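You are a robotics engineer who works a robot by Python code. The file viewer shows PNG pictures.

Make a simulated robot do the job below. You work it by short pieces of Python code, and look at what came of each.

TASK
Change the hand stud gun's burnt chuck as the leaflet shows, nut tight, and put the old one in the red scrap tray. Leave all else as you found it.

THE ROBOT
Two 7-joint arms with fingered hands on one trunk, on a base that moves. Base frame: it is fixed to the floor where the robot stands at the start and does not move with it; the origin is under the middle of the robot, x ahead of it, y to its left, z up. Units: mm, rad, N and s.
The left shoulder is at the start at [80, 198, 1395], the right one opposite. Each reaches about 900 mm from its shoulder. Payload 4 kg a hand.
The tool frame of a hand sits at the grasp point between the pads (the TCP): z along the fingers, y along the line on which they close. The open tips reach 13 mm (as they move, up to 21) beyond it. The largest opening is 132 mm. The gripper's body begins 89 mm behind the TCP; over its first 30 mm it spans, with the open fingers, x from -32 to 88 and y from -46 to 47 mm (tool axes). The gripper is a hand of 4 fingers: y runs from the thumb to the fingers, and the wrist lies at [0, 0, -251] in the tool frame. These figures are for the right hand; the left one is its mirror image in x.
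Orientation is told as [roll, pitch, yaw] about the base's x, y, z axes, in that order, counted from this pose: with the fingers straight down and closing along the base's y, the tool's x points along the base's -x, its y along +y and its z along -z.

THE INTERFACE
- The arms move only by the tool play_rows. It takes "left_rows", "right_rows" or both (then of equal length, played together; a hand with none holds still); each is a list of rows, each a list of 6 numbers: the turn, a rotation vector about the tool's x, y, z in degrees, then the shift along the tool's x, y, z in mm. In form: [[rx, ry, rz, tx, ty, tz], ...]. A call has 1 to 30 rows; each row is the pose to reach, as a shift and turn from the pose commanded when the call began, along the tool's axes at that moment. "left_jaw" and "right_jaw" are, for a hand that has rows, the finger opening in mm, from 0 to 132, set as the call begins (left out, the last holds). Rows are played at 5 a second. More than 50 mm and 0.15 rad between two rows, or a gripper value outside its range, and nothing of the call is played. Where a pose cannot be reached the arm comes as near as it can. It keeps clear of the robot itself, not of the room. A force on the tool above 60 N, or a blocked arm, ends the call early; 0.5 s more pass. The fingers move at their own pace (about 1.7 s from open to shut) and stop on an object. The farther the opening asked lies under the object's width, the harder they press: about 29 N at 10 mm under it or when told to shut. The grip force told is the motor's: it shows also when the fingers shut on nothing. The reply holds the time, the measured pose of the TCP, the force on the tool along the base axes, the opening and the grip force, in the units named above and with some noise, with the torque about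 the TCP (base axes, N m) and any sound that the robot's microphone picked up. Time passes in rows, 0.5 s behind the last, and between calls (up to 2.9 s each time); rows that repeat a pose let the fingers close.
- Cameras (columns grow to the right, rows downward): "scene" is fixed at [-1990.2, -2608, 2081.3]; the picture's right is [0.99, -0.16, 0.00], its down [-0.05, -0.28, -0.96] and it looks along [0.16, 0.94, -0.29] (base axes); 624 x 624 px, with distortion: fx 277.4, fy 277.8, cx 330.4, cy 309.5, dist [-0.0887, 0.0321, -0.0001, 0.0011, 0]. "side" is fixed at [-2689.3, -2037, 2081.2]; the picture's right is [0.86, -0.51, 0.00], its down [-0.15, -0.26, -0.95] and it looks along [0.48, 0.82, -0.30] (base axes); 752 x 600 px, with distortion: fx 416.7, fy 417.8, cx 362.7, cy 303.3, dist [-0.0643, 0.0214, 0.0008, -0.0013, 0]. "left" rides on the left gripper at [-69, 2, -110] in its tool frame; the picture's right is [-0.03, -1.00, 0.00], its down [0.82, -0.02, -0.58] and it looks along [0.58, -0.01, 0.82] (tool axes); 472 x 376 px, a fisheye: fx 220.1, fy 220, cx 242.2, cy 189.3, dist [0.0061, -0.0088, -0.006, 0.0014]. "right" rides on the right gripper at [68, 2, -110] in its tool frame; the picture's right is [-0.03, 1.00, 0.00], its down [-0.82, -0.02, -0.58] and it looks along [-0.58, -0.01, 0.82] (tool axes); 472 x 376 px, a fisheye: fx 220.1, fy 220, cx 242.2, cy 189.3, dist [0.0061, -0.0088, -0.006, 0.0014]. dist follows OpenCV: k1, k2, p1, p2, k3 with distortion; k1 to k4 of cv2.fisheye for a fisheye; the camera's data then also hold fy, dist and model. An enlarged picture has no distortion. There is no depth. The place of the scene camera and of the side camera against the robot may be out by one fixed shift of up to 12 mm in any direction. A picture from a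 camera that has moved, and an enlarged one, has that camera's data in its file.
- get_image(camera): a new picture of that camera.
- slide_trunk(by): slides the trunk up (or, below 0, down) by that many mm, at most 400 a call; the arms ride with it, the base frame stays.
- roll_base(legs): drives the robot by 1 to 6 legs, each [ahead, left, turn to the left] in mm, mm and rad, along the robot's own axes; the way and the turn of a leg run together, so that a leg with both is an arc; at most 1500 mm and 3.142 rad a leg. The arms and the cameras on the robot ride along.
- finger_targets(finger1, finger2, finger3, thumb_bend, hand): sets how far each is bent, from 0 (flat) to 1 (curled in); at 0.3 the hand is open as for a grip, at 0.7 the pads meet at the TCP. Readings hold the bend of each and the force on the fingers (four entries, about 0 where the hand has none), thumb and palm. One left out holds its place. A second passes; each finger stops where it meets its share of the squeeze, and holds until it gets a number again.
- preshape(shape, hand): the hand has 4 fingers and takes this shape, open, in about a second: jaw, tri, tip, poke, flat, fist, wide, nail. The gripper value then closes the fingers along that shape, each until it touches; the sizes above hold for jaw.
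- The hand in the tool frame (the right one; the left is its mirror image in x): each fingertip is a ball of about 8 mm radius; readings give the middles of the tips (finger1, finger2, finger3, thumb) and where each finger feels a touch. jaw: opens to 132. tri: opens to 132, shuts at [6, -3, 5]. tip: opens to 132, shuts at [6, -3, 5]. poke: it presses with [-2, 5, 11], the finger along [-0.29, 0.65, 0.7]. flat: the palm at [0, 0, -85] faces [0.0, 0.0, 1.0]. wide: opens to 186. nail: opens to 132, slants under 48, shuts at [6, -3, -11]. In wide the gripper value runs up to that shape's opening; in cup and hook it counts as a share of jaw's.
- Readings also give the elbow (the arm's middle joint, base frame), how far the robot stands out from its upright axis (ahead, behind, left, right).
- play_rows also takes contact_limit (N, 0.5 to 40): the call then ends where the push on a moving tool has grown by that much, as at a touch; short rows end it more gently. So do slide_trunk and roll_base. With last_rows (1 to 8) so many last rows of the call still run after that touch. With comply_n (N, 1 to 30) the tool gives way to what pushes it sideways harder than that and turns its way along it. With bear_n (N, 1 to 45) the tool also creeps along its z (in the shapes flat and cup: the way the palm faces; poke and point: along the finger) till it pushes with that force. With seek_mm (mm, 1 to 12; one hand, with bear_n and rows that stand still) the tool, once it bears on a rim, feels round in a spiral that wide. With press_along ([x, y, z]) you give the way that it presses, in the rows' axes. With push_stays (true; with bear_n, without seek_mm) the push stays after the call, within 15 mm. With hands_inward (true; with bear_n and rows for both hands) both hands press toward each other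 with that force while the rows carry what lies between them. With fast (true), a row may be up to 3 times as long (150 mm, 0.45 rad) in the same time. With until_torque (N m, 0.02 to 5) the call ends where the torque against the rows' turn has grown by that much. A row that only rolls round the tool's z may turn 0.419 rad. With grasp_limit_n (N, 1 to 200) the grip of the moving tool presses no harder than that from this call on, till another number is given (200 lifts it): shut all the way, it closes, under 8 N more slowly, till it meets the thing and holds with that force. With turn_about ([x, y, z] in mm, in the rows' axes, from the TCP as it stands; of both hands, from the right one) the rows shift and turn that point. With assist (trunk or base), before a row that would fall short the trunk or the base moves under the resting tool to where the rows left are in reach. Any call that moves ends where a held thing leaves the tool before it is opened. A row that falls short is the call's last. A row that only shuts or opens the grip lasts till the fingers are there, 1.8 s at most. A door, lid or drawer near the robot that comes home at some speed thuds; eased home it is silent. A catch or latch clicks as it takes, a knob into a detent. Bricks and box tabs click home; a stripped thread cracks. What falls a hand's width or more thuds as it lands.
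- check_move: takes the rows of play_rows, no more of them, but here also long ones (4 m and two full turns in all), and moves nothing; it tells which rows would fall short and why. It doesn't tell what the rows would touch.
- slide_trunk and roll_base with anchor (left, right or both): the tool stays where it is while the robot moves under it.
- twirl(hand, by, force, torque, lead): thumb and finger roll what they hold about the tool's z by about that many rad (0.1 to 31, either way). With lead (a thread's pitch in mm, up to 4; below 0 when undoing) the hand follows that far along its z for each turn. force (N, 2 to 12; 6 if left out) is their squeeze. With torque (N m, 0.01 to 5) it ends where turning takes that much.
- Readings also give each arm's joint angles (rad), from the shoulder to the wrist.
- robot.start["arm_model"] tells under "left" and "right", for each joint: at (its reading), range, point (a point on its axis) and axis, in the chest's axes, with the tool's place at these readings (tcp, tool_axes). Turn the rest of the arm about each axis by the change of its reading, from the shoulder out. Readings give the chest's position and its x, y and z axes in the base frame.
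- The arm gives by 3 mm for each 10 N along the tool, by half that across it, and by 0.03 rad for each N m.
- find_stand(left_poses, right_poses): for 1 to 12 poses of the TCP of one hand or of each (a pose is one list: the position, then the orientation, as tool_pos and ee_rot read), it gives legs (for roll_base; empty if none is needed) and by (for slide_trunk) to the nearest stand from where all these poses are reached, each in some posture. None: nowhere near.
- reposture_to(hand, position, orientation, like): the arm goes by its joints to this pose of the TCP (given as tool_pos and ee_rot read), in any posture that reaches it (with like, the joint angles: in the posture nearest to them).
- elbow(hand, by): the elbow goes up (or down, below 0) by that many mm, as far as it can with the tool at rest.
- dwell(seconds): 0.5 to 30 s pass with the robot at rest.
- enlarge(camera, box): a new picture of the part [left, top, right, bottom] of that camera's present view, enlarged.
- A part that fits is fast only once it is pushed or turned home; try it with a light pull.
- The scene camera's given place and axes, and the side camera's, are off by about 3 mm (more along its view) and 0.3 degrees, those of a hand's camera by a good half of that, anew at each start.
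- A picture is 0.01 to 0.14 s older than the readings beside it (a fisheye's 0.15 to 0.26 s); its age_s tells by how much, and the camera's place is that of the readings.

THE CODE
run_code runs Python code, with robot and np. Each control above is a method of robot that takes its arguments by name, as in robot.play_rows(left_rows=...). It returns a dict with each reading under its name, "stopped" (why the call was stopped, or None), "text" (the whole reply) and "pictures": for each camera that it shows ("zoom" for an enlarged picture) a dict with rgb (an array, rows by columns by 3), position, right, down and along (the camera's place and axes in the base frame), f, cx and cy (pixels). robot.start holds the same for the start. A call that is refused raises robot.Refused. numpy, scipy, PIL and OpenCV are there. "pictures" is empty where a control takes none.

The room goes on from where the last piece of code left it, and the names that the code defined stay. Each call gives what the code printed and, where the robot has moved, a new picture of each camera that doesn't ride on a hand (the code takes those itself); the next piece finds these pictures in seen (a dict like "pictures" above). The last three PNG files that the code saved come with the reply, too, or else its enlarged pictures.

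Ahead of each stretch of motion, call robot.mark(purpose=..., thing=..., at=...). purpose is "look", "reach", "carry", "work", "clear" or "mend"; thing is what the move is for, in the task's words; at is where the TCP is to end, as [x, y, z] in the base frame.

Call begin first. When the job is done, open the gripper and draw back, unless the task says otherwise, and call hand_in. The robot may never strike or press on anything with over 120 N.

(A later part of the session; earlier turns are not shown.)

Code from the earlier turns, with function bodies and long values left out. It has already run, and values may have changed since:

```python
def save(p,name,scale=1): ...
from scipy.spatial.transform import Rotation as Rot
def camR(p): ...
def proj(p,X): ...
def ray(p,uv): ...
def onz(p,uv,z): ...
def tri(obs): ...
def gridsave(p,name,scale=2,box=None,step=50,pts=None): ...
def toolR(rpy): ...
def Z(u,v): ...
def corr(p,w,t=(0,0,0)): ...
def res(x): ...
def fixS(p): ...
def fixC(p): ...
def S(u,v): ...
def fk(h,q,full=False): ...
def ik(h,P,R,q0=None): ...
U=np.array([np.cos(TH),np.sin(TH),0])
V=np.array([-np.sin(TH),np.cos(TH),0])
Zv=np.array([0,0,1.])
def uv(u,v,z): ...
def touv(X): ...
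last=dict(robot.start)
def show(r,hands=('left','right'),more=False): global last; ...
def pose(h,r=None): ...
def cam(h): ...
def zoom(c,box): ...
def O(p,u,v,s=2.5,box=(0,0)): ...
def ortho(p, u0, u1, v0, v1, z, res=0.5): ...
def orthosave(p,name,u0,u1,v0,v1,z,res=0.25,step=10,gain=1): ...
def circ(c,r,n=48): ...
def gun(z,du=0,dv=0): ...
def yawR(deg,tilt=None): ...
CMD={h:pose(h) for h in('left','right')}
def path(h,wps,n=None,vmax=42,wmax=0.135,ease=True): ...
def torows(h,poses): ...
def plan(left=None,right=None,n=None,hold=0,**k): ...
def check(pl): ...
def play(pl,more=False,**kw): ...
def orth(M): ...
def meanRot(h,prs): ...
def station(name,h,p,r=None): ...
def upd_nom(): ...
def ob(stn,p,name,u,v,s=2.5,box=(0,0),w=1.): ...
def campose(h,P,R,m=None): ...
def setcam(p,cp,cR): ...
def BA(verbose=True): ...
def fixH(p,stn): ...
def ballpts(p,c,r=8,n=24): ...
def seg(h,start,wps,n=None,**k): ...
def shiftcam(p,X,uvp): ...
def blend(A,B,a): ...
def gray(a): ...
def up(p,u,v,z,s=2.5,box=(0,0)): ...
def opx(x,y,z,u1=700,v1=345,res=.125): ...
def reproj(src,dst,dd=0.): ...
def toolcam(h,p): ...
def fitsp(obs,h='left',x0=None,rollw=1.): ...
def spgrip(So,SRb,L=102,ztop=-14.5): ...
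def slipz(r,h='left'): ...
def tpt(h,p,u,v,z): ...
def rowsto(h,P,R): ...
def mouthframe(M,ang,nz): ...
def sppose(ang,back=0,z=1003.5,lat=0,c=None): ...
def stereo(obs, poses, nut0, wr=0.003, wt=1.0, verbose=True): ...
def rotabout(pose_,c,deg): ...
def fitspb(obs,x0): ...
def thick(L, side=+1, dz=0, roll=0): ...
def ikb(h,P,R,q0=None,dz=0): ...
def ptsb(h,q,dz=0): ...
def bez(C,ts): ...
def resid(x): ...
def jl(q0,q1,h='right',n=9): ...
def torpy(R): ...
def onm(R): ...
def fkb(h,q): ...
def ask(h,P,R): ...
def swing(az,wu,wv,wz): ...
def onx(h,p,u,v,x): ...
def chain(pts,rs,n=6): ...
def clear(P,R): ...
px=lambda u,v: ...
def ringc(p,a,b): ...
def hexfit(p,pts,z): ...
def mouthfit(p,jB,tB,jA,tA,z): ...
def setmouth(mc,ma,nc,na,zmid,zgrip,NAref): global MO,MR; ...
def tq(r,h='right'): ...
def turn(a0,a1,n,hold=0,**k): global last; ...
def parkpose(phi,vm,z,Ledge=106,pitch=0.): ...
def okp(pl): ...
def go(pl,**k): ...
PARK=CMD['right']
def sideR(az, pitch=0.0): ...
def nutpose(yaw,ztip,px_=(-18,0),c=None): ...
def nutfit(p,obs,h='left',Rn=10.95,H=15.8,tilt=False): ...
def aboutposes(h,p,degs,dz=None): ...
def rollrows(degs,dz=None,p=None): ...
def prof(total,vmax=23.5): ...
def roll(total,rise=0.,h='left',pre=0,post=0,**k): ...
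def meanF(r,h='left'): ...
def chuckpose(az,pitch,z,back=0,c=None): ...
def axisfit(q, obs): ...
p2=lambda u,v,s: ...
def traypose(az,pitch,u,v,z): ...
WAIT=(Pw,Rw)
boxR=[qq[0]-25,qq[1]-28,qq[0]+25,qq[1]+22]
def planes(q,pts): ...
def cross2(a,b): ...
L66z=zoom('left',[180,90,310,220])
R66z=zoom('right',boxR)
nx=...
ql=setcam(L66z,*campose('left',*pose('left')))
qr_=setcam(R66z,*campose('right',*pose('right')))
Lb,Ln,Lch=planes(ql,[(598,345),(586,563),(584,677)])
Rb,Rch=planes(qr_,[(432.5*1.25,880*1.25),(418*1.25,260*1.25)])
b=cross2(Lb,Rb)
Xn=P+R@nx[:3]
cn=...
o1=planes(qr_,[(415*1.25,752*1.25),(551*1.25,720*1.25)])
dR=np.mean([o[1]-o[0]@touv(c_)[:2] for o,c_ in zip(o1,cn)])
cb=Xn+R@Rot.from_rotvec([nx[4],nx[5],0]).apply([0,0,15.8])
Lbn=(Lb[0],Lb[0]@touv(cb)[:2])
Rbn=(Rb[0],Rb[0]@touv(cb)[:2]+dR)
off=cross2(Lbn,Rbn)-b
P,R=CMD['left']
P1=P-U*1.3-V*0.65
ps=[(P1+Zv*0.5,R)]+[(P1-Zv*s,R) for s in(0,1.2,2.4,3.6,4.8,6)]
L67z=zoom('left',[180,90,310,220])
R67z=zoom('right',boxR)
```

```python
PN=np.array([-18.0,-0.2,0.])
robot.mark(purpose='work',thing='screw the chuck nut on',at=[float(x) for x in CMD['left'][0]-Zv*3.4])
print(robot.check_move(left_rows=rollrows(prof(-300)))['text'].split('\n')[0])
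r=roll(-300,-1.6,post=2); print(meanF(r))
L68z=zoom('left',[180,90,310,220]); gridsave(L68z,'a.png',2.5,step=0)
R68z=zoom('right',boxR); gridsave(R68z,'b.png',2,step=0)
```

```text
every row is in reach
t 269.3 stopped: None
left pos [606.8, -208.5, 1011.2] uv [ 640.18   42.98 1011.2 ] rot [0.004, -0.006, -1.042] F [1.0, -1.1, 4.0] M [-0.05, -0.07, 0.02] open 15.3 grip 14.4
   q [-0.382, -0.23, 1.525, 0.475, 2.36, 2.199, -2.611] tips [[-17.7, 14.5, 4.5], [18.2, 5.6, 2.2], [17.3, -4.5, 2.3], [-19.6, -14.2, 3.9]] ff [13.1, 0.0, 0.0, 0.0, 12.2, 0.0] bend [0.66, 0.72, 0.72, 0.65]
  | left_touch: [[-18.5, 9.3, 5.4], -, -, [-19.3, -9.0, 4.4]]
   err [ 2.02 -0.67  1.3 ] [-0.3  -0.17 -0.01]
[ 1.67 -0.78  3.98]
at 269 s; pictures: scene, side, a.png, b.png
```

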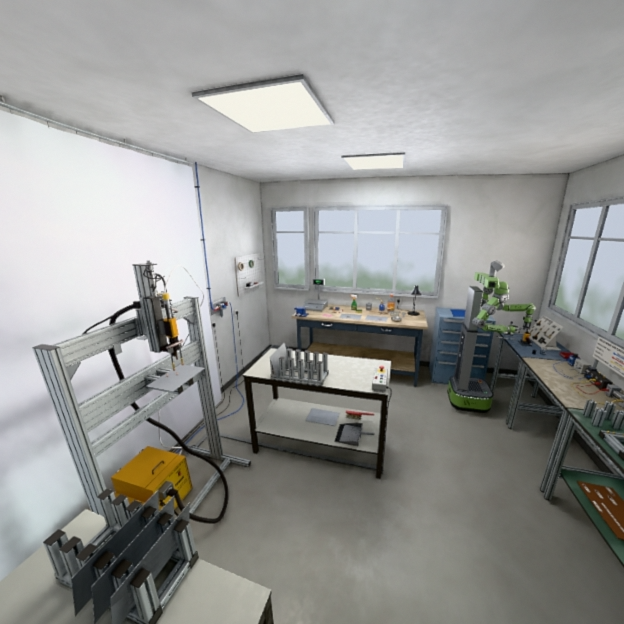

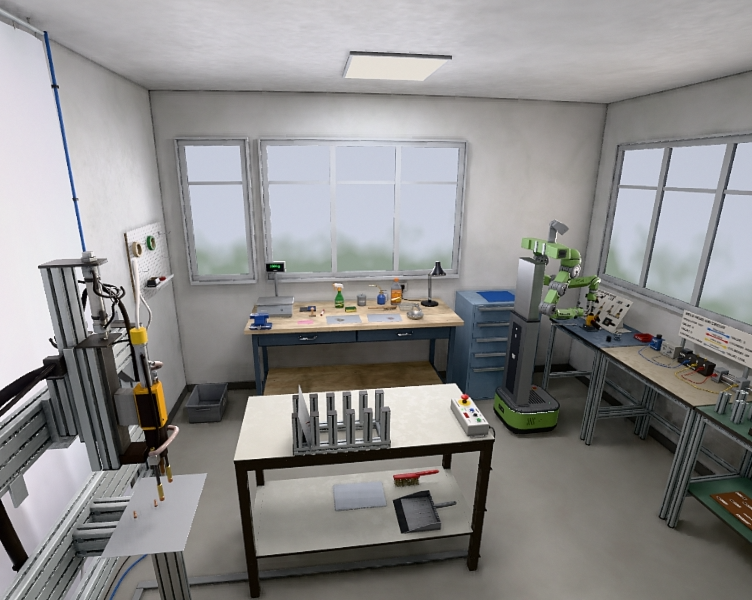

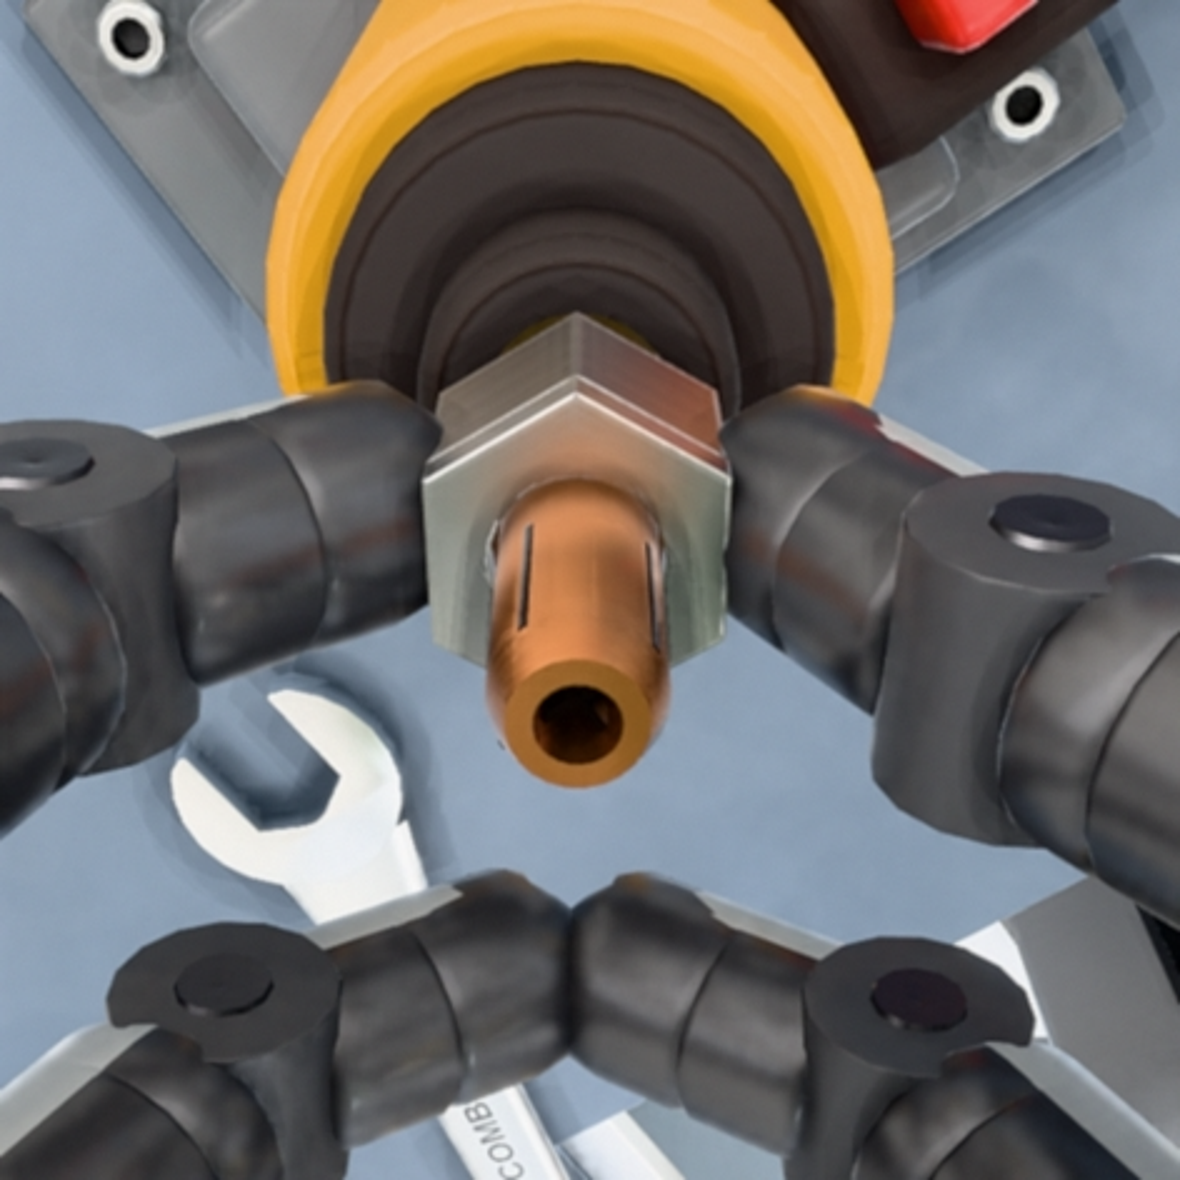

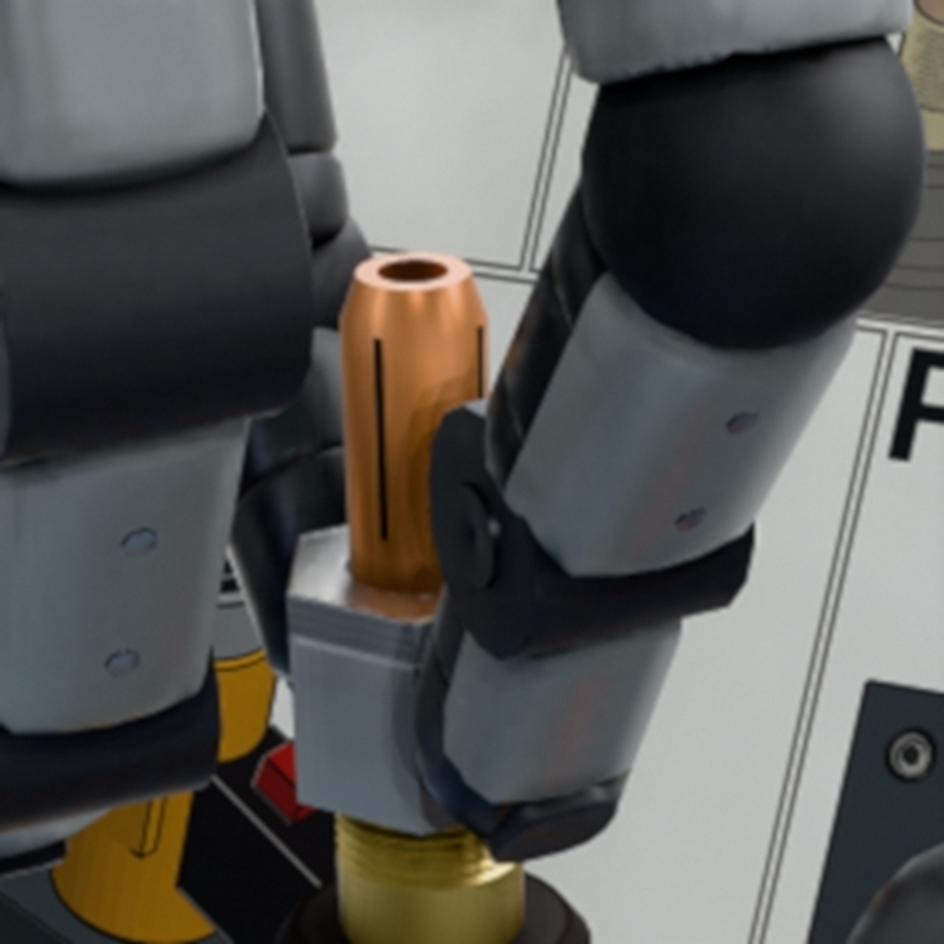

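```python
def mz(r):
    P,R=pose('left',r); return (np.cross((P-(P+R@PN))/1000,meanF(r))+np.array(r['left_moment']))[2]
for k in range(3):
    r=roll(302,0.7,pre=2,left_jaw=30)
    if r['stopped']: break
    r=roll(-300,-1.5,pre=3,post=2,left_jaw=6); print('stroke',k+2,'F',meanF(r),'Mz',mz(r))
    if r['stopped'] or abs(mz(r))>0.15: break
L69z=zoom('left',[180,90,310,220]); gridsave(L69z,'a.png',2.5,step=0)
R69z=zoom('right',boxR); gridsave(R69z,'b.png',2,step=0)
```

```text
t 274.4 stopped: None
left pos [623.4, -207.4, 1011.0] uv [ 655.06   50.43 1011.  ] rot [0.003, -0.002, -2.041] F [-0.4, -0.1, 0.4] M [-0.05, 0.0, -0.02] open 30.0 grip 0.0
   q [-0.351, 0.066, 0.791, 1.152, 2.005, 2.686, 2.279] tips [[-17.4, 22.6, 5.4], [17.7, 22.9, 5.0], [18.0, -22.3, 4.4], [-18.8, -23.0, 4.7]] ff [0.0, 0.0, 0.1, 0.0, 0.1, 0.0] bend [0.61, 0.61, 0.61, 0.61]
   err [ 0.89 -0.18  0.4 ] [-0.08  0.1   0.75]
t 278.9 stopped: None
left pos [606.3, -206.6, 1010.2] uv [ 638.98   44.54 1010.2 ] rot [0.0, 0.002, -0.997] F [0.8, -0.6, -0.9] M [0.04, 0.01, 0.03] open 13.2 grip 14.2
   q [-0.38, -0.215, 1.477, 0.524, 2.34, 2.238, -2.592] tips [[-17.5, 14.7, 4.9], [18.6, 4.9, 1.1], [18.0, -5.9, 0.8], [-17.3, -13.8, 5.1]] ff [13.0, 0.0, 0.0, 0.1, 12.5, 0.0] bend [0.66, 0.72, 0.72, 0.66]
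  | left_touch: [[-18.4, 9.5, 4.7], -, -, [-18.3, -8.6, 4.8]]
   err [1.2  1.39 1.1 ] [-0.03  0.25  0.57]
stroke 2 F [ 0.74 -0.25  0.29] Mz 0.021133643823808255
t 283.6 stopped: None
left pos [622.7, -207.1, 1008.3] uv [ 654.3    50.43 1008.3 ] rot [0.001, 0.003, -2.015] F [0.1, 0.1, 0.0] M [0.02, 0.01, 0.03] open 29.7 grip 0.0
   q [-0.353, 0.077, 0.768, 1.175, 1.977, 2.714, 2.281] tips [[-18.3, 23.3, 4.9], [17.6, 23.5, 4.7], [17.4, -21.7, 5.7], [-18.7, -22.8, 4.9]] ff [0.1, 0.1, 0.0, 0.0, 0.0, 0.1] bend [0.61, 0.61, 0.61, 0.61]
   err [ 0.75 -0.22 -1.5 ] [0.23 0.08 0.24]
t 288.2 stopped: None
left pos [604.7, -207.2, 1008.0] uv [ 637.74   43.36 1008.  ] rot [0.001, -0.001, -0.966] F [0.5, 1.8, 0.2] M [0.04, -0.01, 0.04] open 14.7 grip 13.9
   q [-0.38, -0.218, 1.471, 0.532, 2.344, 2.234, -2.56] tips [[-18.4, 13.8, 4.9], [18.1, 6.7, 0.9], [18.0, -5.4, 0.6], [-17.9, -14.7, 5.0]] ff [13.5, 0.0, 0.0, 0.0, 11.9, 0.1] bend [0.66, 0.72, 0.72, 0.65]
  | left_touch: [[-19.6, 9.2, 4.8], -, -, [-18.1, -10.3, 4.8]]
   err [ 0.31  0.73 -0.3 ] [-0.14  0.11  0.34]
stroke 3 F [0.38 1.28 0.06] Mz 0.021440261220312007
t 292.9 stopped: None
left pos [622.4, -207.2, 1008.1] uv [ 654.06   50.22 1008.1 ] rot [0.001, 0.001, -1.973] F [-0.4, -0.3, 0.6] M [-0.01, 0.01, 0.03] open 30.1 grip 0.0
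   q [-0.354, 0.103, 0.691, 1.239, 1.943, 2.754, 2.29] tips [[-18.3, 23.0, 4.9], [17.5, 22.8, 6.0], [18.4, -23.1, 4.8], [-19.6, -22.5, 5.1]] ff [0.0, 0.0, 0.0, 0.1, 0.1, 0.1] bend [0.61, 0.61, 0.61, 0.61]
   err [ 1.14 -0.46 -0.9 ] [0.12 0.14 0.65]
t 297.4 stopped: None
left pos [606.0, -208.8, 1006.8] uv [ 639.56   42.39 1006.8 ] rot [-0.001, 0.002, -0.933] F [0.6, -1.3, 1.1] M [0.05, 0.01, 0.02] open 13.5 grip 13.8
   q [-0.382, -0.22, 1.491, 0.494, 2.365, 2.201, -2.506] tips [[-18.3, 14.3, 5.8], [18.4, 5.2, 1.9], [18.3, -6.0, 1.8], [-19.5, -14.7, 4.8]] ff [12.6, 0.1, 0.1, 0.0, 12.4, 0.0] bend [0.66, 0.72, 0.72, 0.65]
  | left_touch: [[-19.4, 8.8, 4.6], -, -, [-18.1, -10.2, 5.2]]
   err [ 2.47  0.29 -0.7 ] [-0.08  0.3   0.23]
stroke 4 F [ 1.32 -0.85  0.09] Mz 0.00972725447193471
at 297 s; pictures: scene, side, a.png, b.png
```

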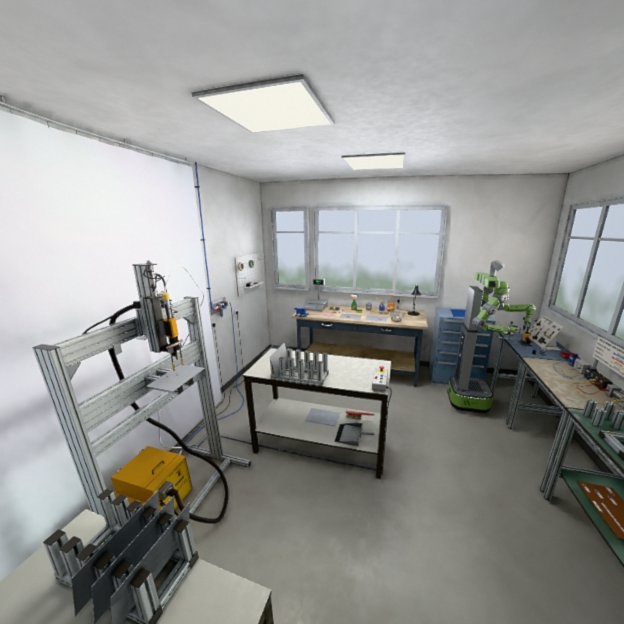

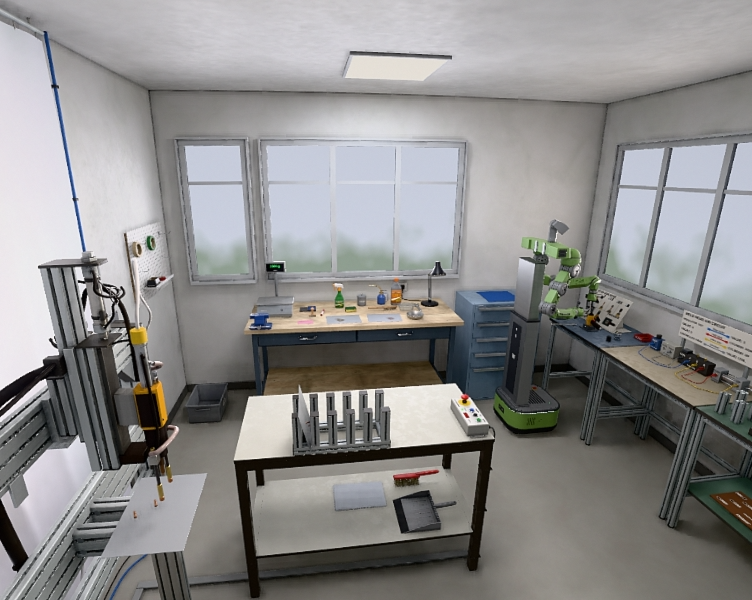

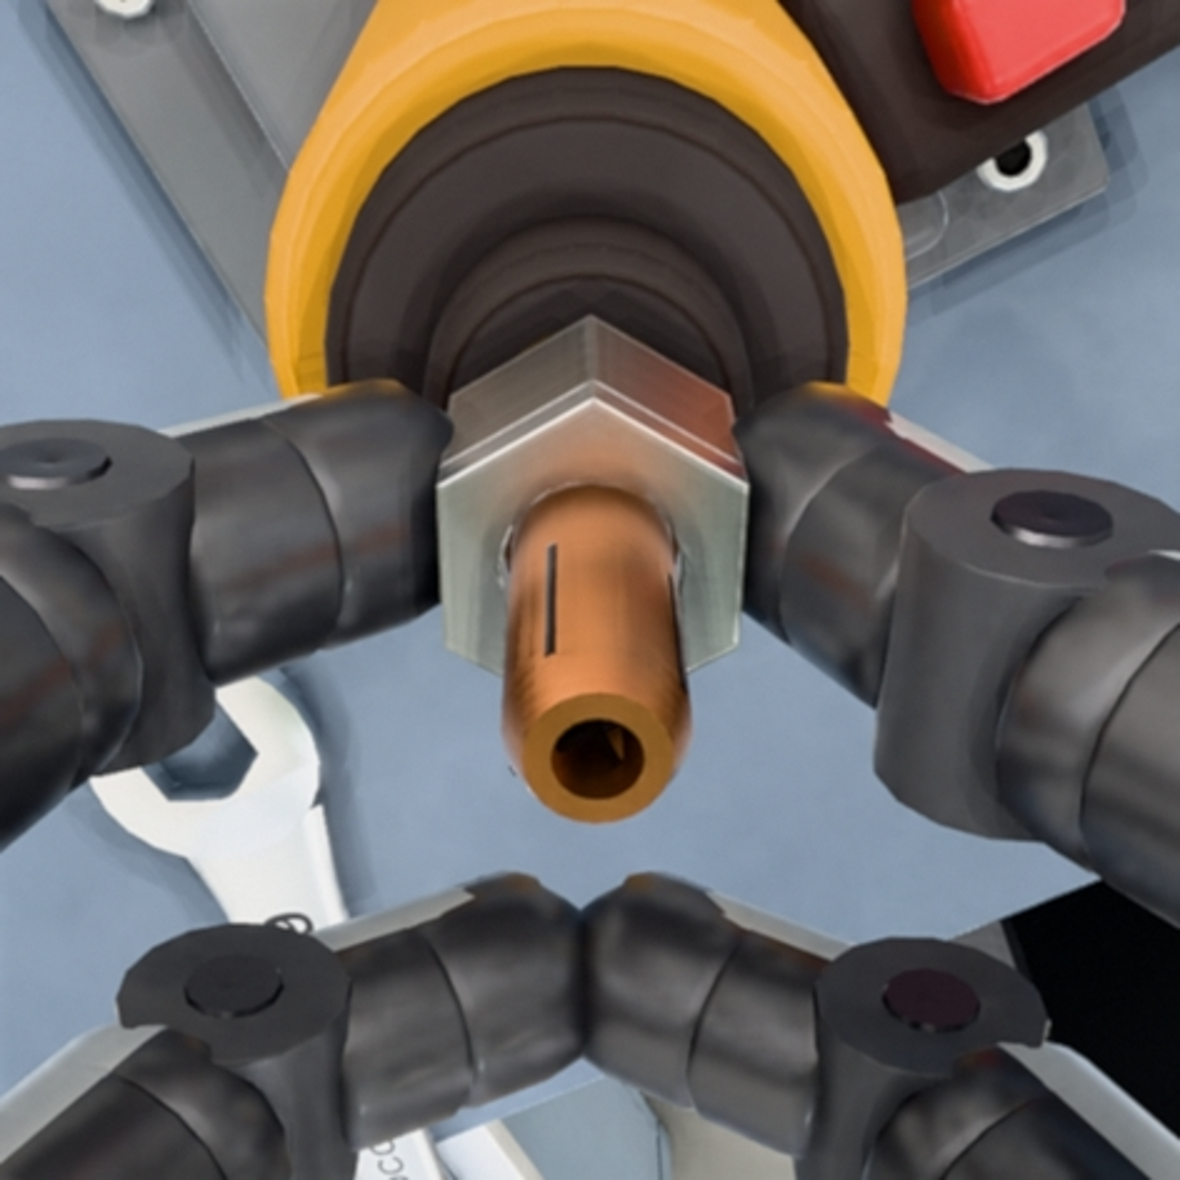

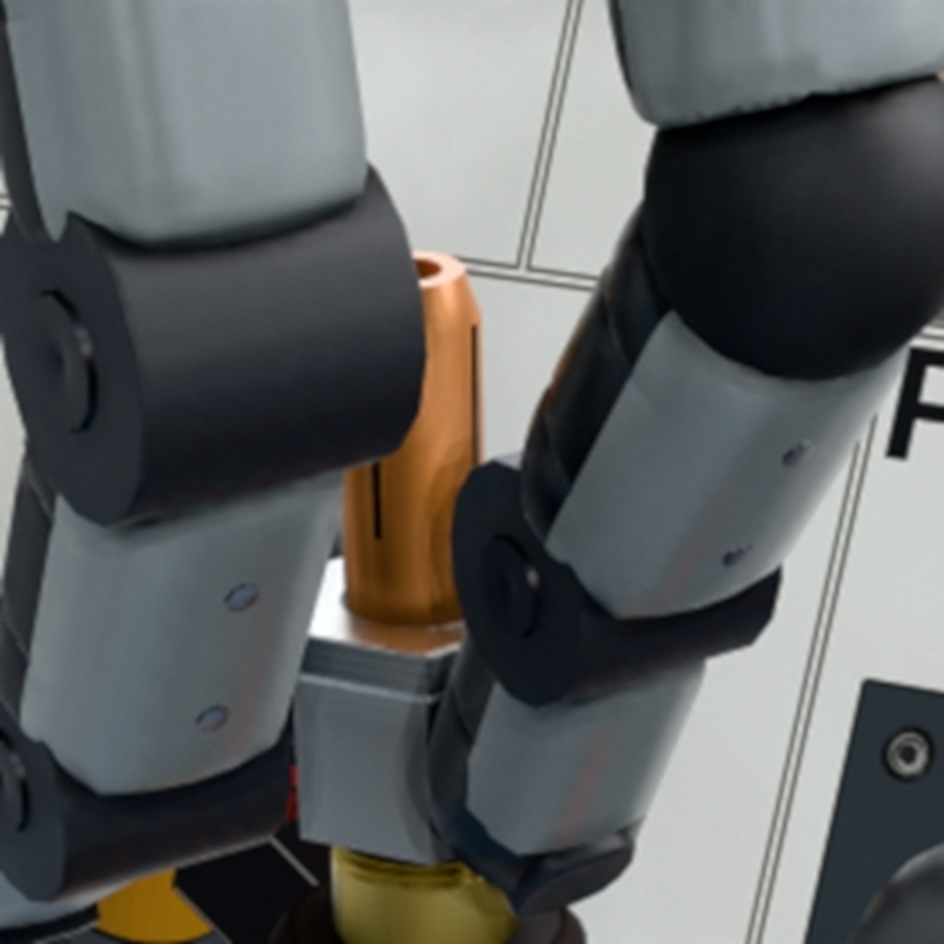

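```python
r=roll(241,0.5,pre=2,left_jaw=30)
r=play({'left':[CMD['left']]},more=True,left_jaw=6)
Y1=np.degrees(Rot.from_matrix(CMD['left'][1]@yawR(0).T).as_rotvec()[2])%360; print('start yaw',Y1)
d=np.r_[4,np.arange(12,241,12)]
try: r=robot.play_rows(left_rows=[[0.,0.,float(a),0.,0.,0.] for a in d],turn_about=[float(x) for x in PN],until_torque=0.13)
except robot.Refused as e:
    print(e); r=robot.play_rows(left_rows=[[0.,0.,float(a),0.,0.,0.] for a in np.arange(8,241,8)],turn_about=[float(x) for x in PN],until_torque=0.13)
show(r,('left',),True); CMD['left']=pose('left'); print('Mz',mz(r),'yaw',np.degrees(Rot.from_matrix(CMD['left'][1]@yawR(0).T).as_rotvec()[2])%360)
L70z=zoom('left',[180,90,310,220]); gridsave(L70z,'a.png',2.5,step=0)
R70z=zoom('right',boxR); gridsave(R70z,'b.png',2,step=0)
```

```text
t 301.7 stopped: None
left pos [632.5, -220.8, 1006.8] uv [ 668.64   41.6  1006.8 ] rot [0.0, 0.003, -3.005] F [0.0, -0.7, -0.2] M [0.0, -0.02, 0.01] open 30.2 grip 0.2
   q [-0.36, 0.162, 0.682, 1.155, 2.026, 2.66, 1.346] tips [[-18.4, 23.6, 4.8], [18.0, 21.7, 5.3], [17.7, -22.5, 5.4], [-19.3, -22.7, 5.4]] ff [0.1, 0.1, 0.0, 0.0, 0.1, 0.0] bend [0.61, 0.61, 0.61, 0.61]
   err [ 0.53  0.06 -1.2 ] [ 0.25 -0.14  0.52]
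t 302.9 stopped: None
left pos [632.6, -220.9, 1006.4] uv [ 668.77   41.55 1006.4 ] rot [0.0, 0.002, -3.009] F [-0.1, -0.2, -0.2] M [-0.03, 0.0, 0.01] open 15.8 grip 14.1
   q [-0.36, 0.161, 0.682, 1.155, 2.028, 2.658, 1.344] tips [[-17.7, 15.1, 5.8], [18.3, 5.7, 0.6], [17.2, -6.3, 1.3], [-18.2, -14.2, 4.0]] ff [11.9, 0.0, 0.0, 0.0, 11.7, 0.0] bend [0.66, 0.72, 0.72, 0.65]
  | left_touch: [[-17.4, 9.8, 5.5], -, -, [-17.7, -8.7, 3.8]]
   err [ 0.66  0.   -1.6 ] [ 0.24 -0.08  0.29]
start yaw 210.1130966590659
row 3 steps farther than a row can; nothing moved
t 309.6 stopped: stopped in row 30 (left hand): the torque grew by the amount asked; the commanded pose is now the measured one
left pos [604.6, -207.9, 1008.0] uv [ 637.92   42.68 1008.  ] rot [0.004, 0.0, -0.902] F [-0.9, -0.6, -0.2] M [0.02, 0.0, 0.17] open 14.8 grip 13.9
   q [-0.386, -0.208, 1.415, 0.59, 2.323, 2.258, -2.508] tips [[-17.4, 13.9, 4.9], [18.3, 5.7, 0.6], [17.2, -6.3, 1.3], [-20.4, -15.1, 5.0]] ff [13.5, 0.1, 0.0, 0.0, 14.1, 0.0] bend [0.66, 0.72, 0.72, 0.65]
  | left_touch: [[-19.2, 9.3, 4.7], -, -, [-18.7, -10.3, 5.1]]
Mz 0.18942392429219662 yaw 331.1229659571738
at 310 s; pictures: scene, side, a.png, b.png
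```

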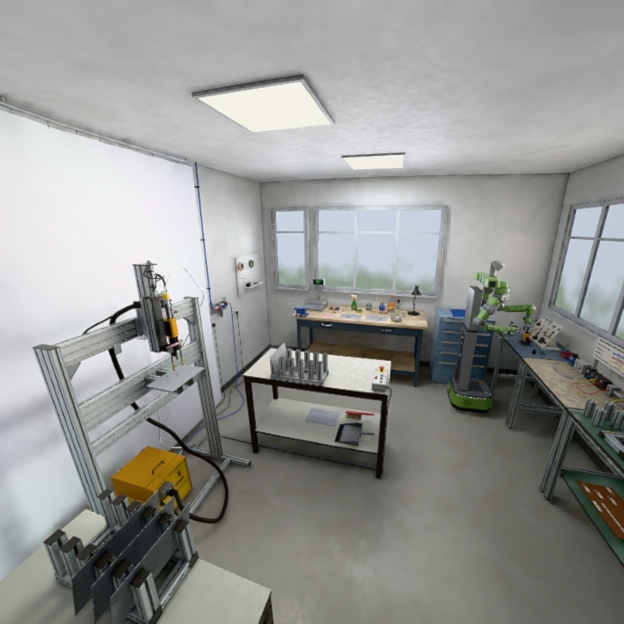

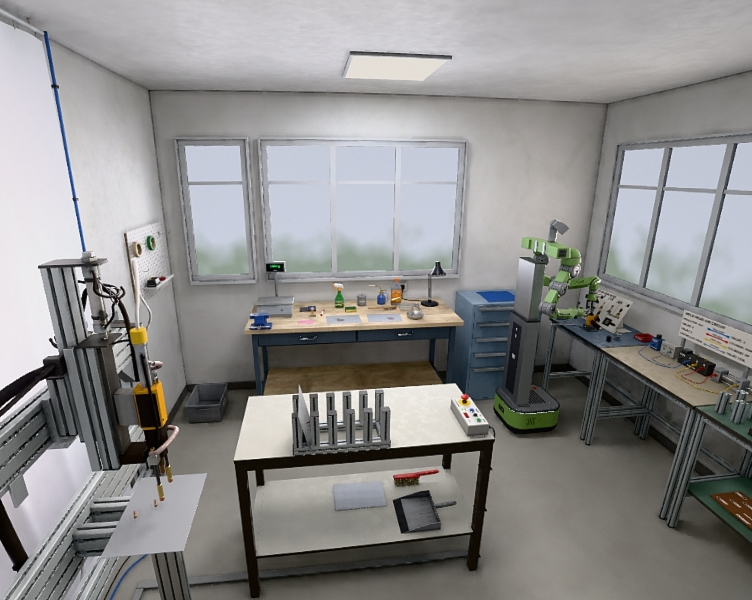

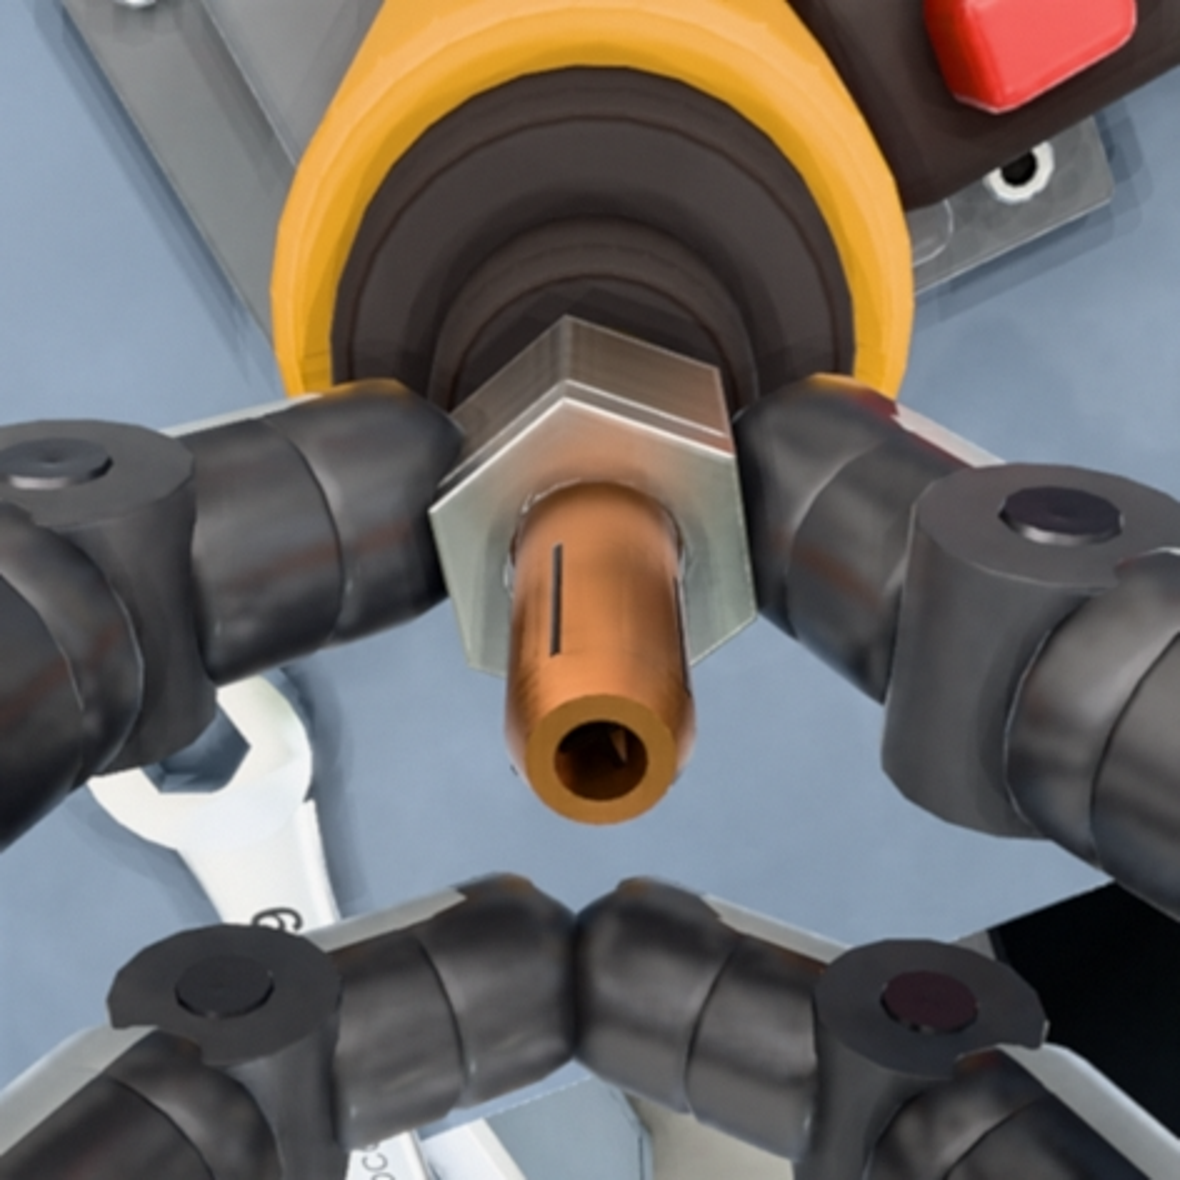

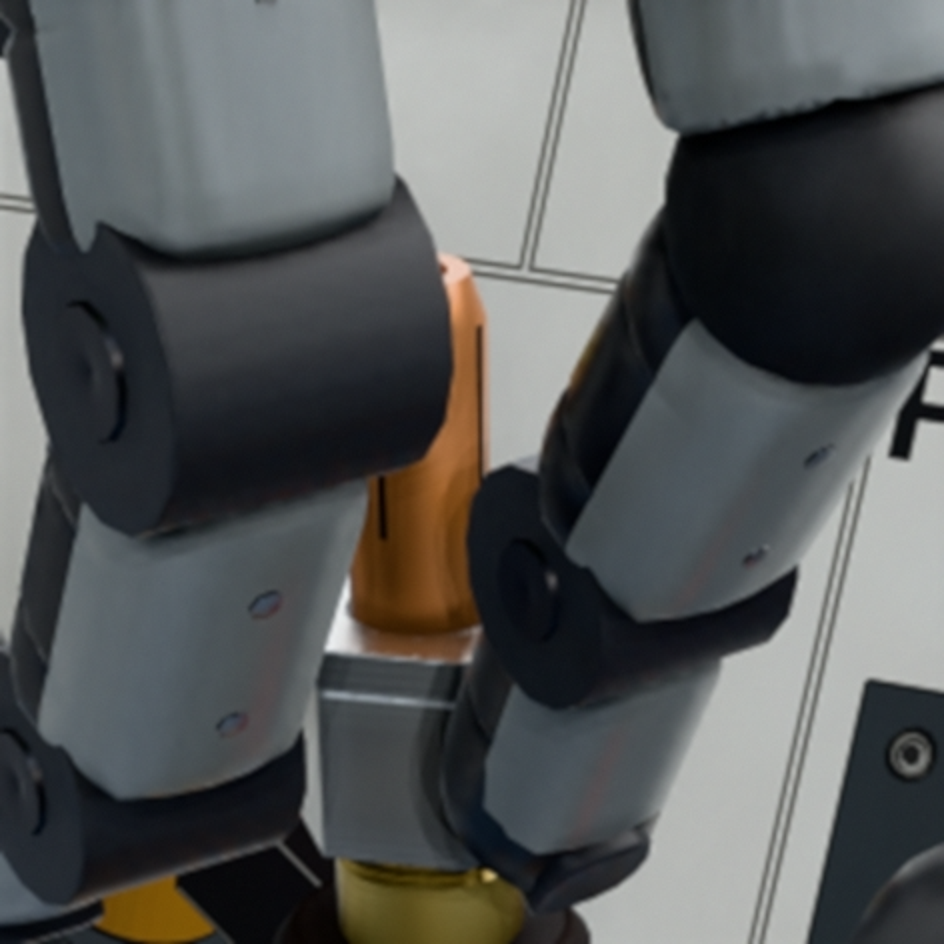

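```python
nx=nutfit(L70z,[('T0',565,397),('T60',430,511),('T120',468,664),('T240',754,619),('T300',734,457),('B0',567,316),('B300',717,366)])
YL=np.degrees(Rot.from_matrix(CMD['left'][1]@yawR(0).T).as_rotvec()[2]); print('nut angle',YL+nx[3])
robot.mark(purpose='reach',thing='spanner',at=[float(x) for x in PARK[0]-PARK[1][:,0]*33])
P,R=CMD['left']; a_=[(P,R),(P,R)]; VIEW=(uv(593,65,1074),yawR(-29))
Pp,Rp=PARK; Pgr=Pp-Rp[:,0]*33+Zv*2.5
wr=[blend((uv(455,25,985),Rp),(uv(455,25,985),WAIT[1]),0.55),blend((uv(425,90,895),Rp),(uv(425,90,895),WAIT[1]),0.12),(Pgr-Rp[:,2]*45-U*6+Zv*3,Rp),(Pgr-Rp[:,2]*28-U*4,Rp)]
rw=seg('right',CMD['right'],wr); n=len(rw)
lw=a_+seg('left',a_[-1],[(P+Zv*48,R),VIEW],n=8); lw+=[lw[-1]]*(n-len(lw))
for P_,R_ in rw: print(touv(P_),touv(P_+R_@np.array([-30,-55,-45])))
r=go({'left':lw,'right':rw},more=True,left_jaw=30,right_jaw=34)
L71=cam('left'); gridsave(L71,'a.png',2.5)
R71z=zoom('right',[185,100,305,295]); gridsave(R71z,'b.png',2.5,step=0)
```

```text
nut top centre [-18.65  -1.    -3.76] angle 12.0 tilt [] rms 0.58
nut angle -16.879838010713286
[ 518.49  -35.94 1030.14] [ 451.12  -10.96 1002.06]
[ 508.34  -28.36 1026.69] [442.41  -7.51 992.5 ]
[ 495.53  -18.13 1020.75] [432.42  -3.21 978.98]
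[ 483.69   -7.78 1013.47] [424.39   0.83 964.9 ]
[ 472.99    2.7  1005.09] [418.42   4.73 950.61]
[463.59  13.29 995.84] [414.59   8.59 936.45]
[455.65  24.   985.94] [412.98  12.52 922.72]
[448.52  34.32 975.14] [412.8   16.14 909.23]
[441.42  43.99 962.71] [413.17  19.29 895.32]
[434.93  53.76 948.48] [414.55  22.85 880.81]
[429.64  64.4  932.26] [417.38  27.69 865.54]
[426.14  76.69 913.87] [422.11  34.67 849.31]
[425.01  91.39 892.98] [429.19  44.67 831.74]
[426.21 111.11 859.26] [438.2   60.48 802.31]
[430.64 133.38 844.15] [447.08  80.78 790.18]
[435.4  142.35 843.09] [451.84  89.75 789.12]
16 rows: right hand would fall short: row 3, 4, 5 (row 3: joint 5 at its end (1 is at the shoulder); short by 11.0 mm and 0.07 rad; another posture of the arm reaches the last pose; with assist the robot looks for a place from which the rows are in reach)
NOT PLAYED
at 310 s; pictures: scene, side, a.png, b.png
```

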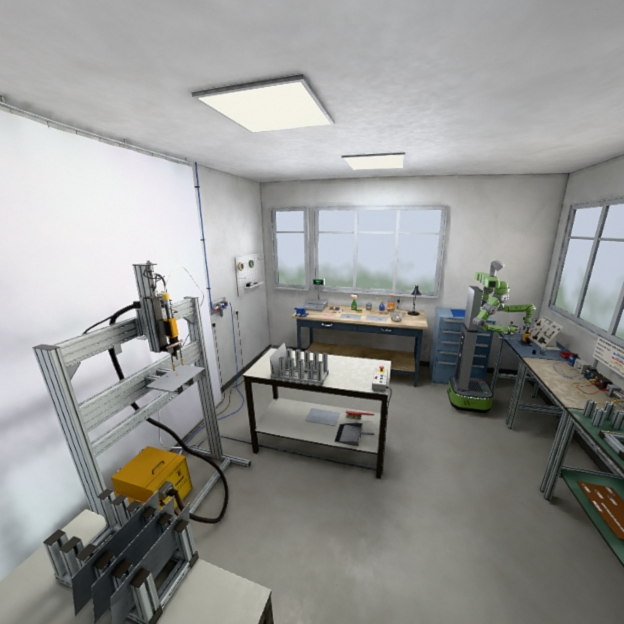

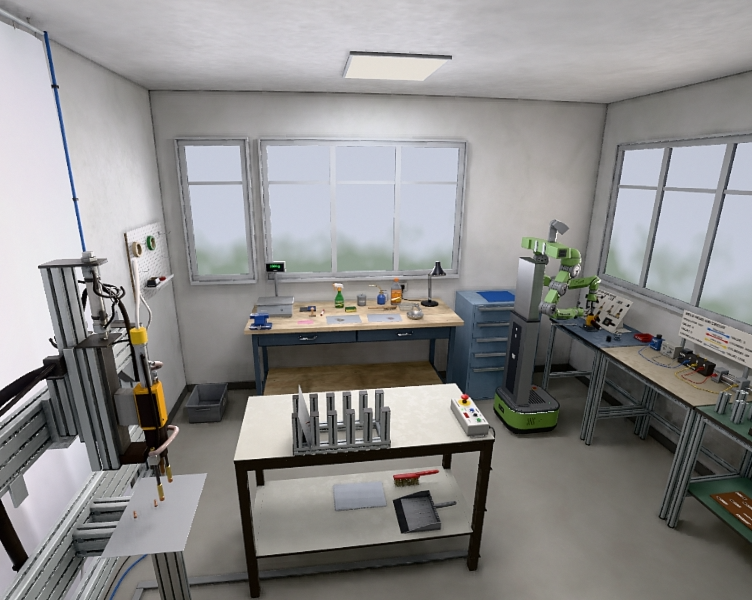

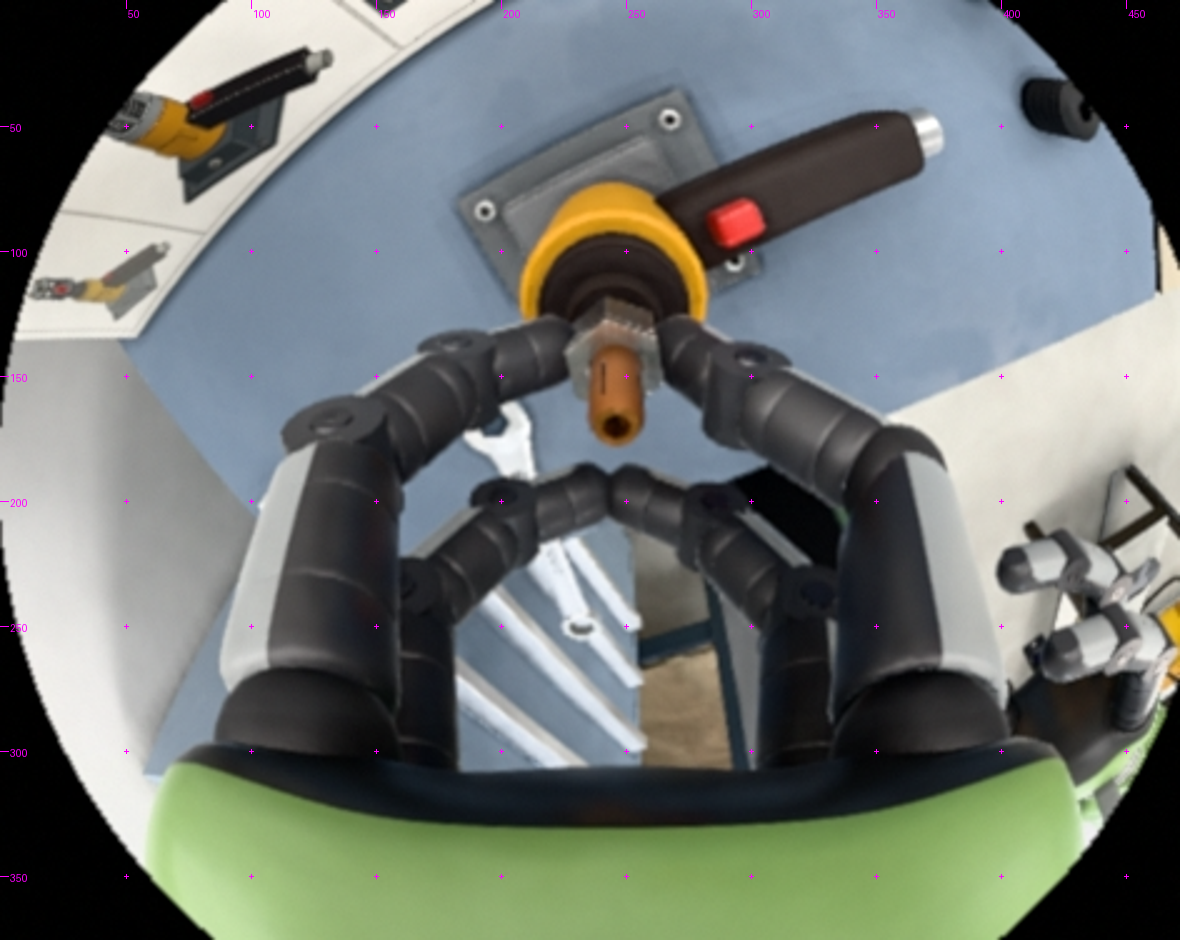

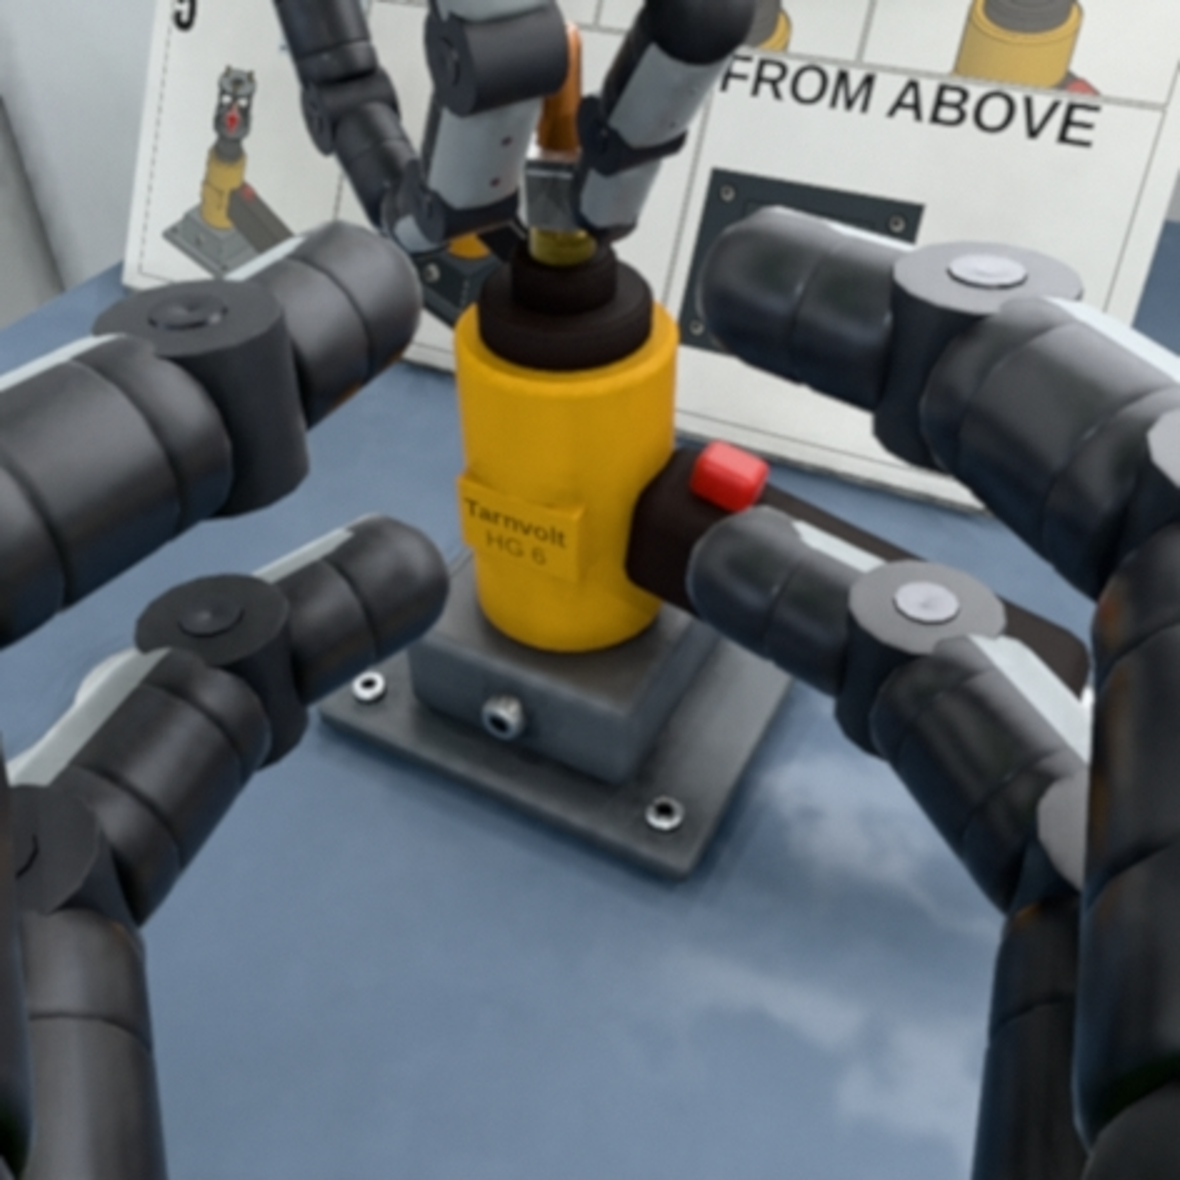

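```python
from PIL import Image
p=zoom('side',[520,230,720,400]); Image.fromarray(p['rgb']).save('a1.png')
p=cam('right'); Image.fromarray(p['rgb']).resize((944,752),Image.LANCZOS).save('a2.png')
p=cam('left'); Image.fromarray(p['rgb']).resize((944,752),Image.LANCZOS).save('a3.png')
print(last['right_joint angles'],last['left_joint angles'])
for j in robot.start['arm_model']['right']['joints'] if 'joints' in robot.start['arm_model']['right'] else []: print(j)
```

```text
[-0.421, -0.738, -0.094, 2.208, 2.63, -0.148, -1.0] [-0.386, -0.208, 1.415, 0.59, 2.323, 2.258, -2.508]
at 310 s; pictures: a1.png, a2.png, a3.png
```

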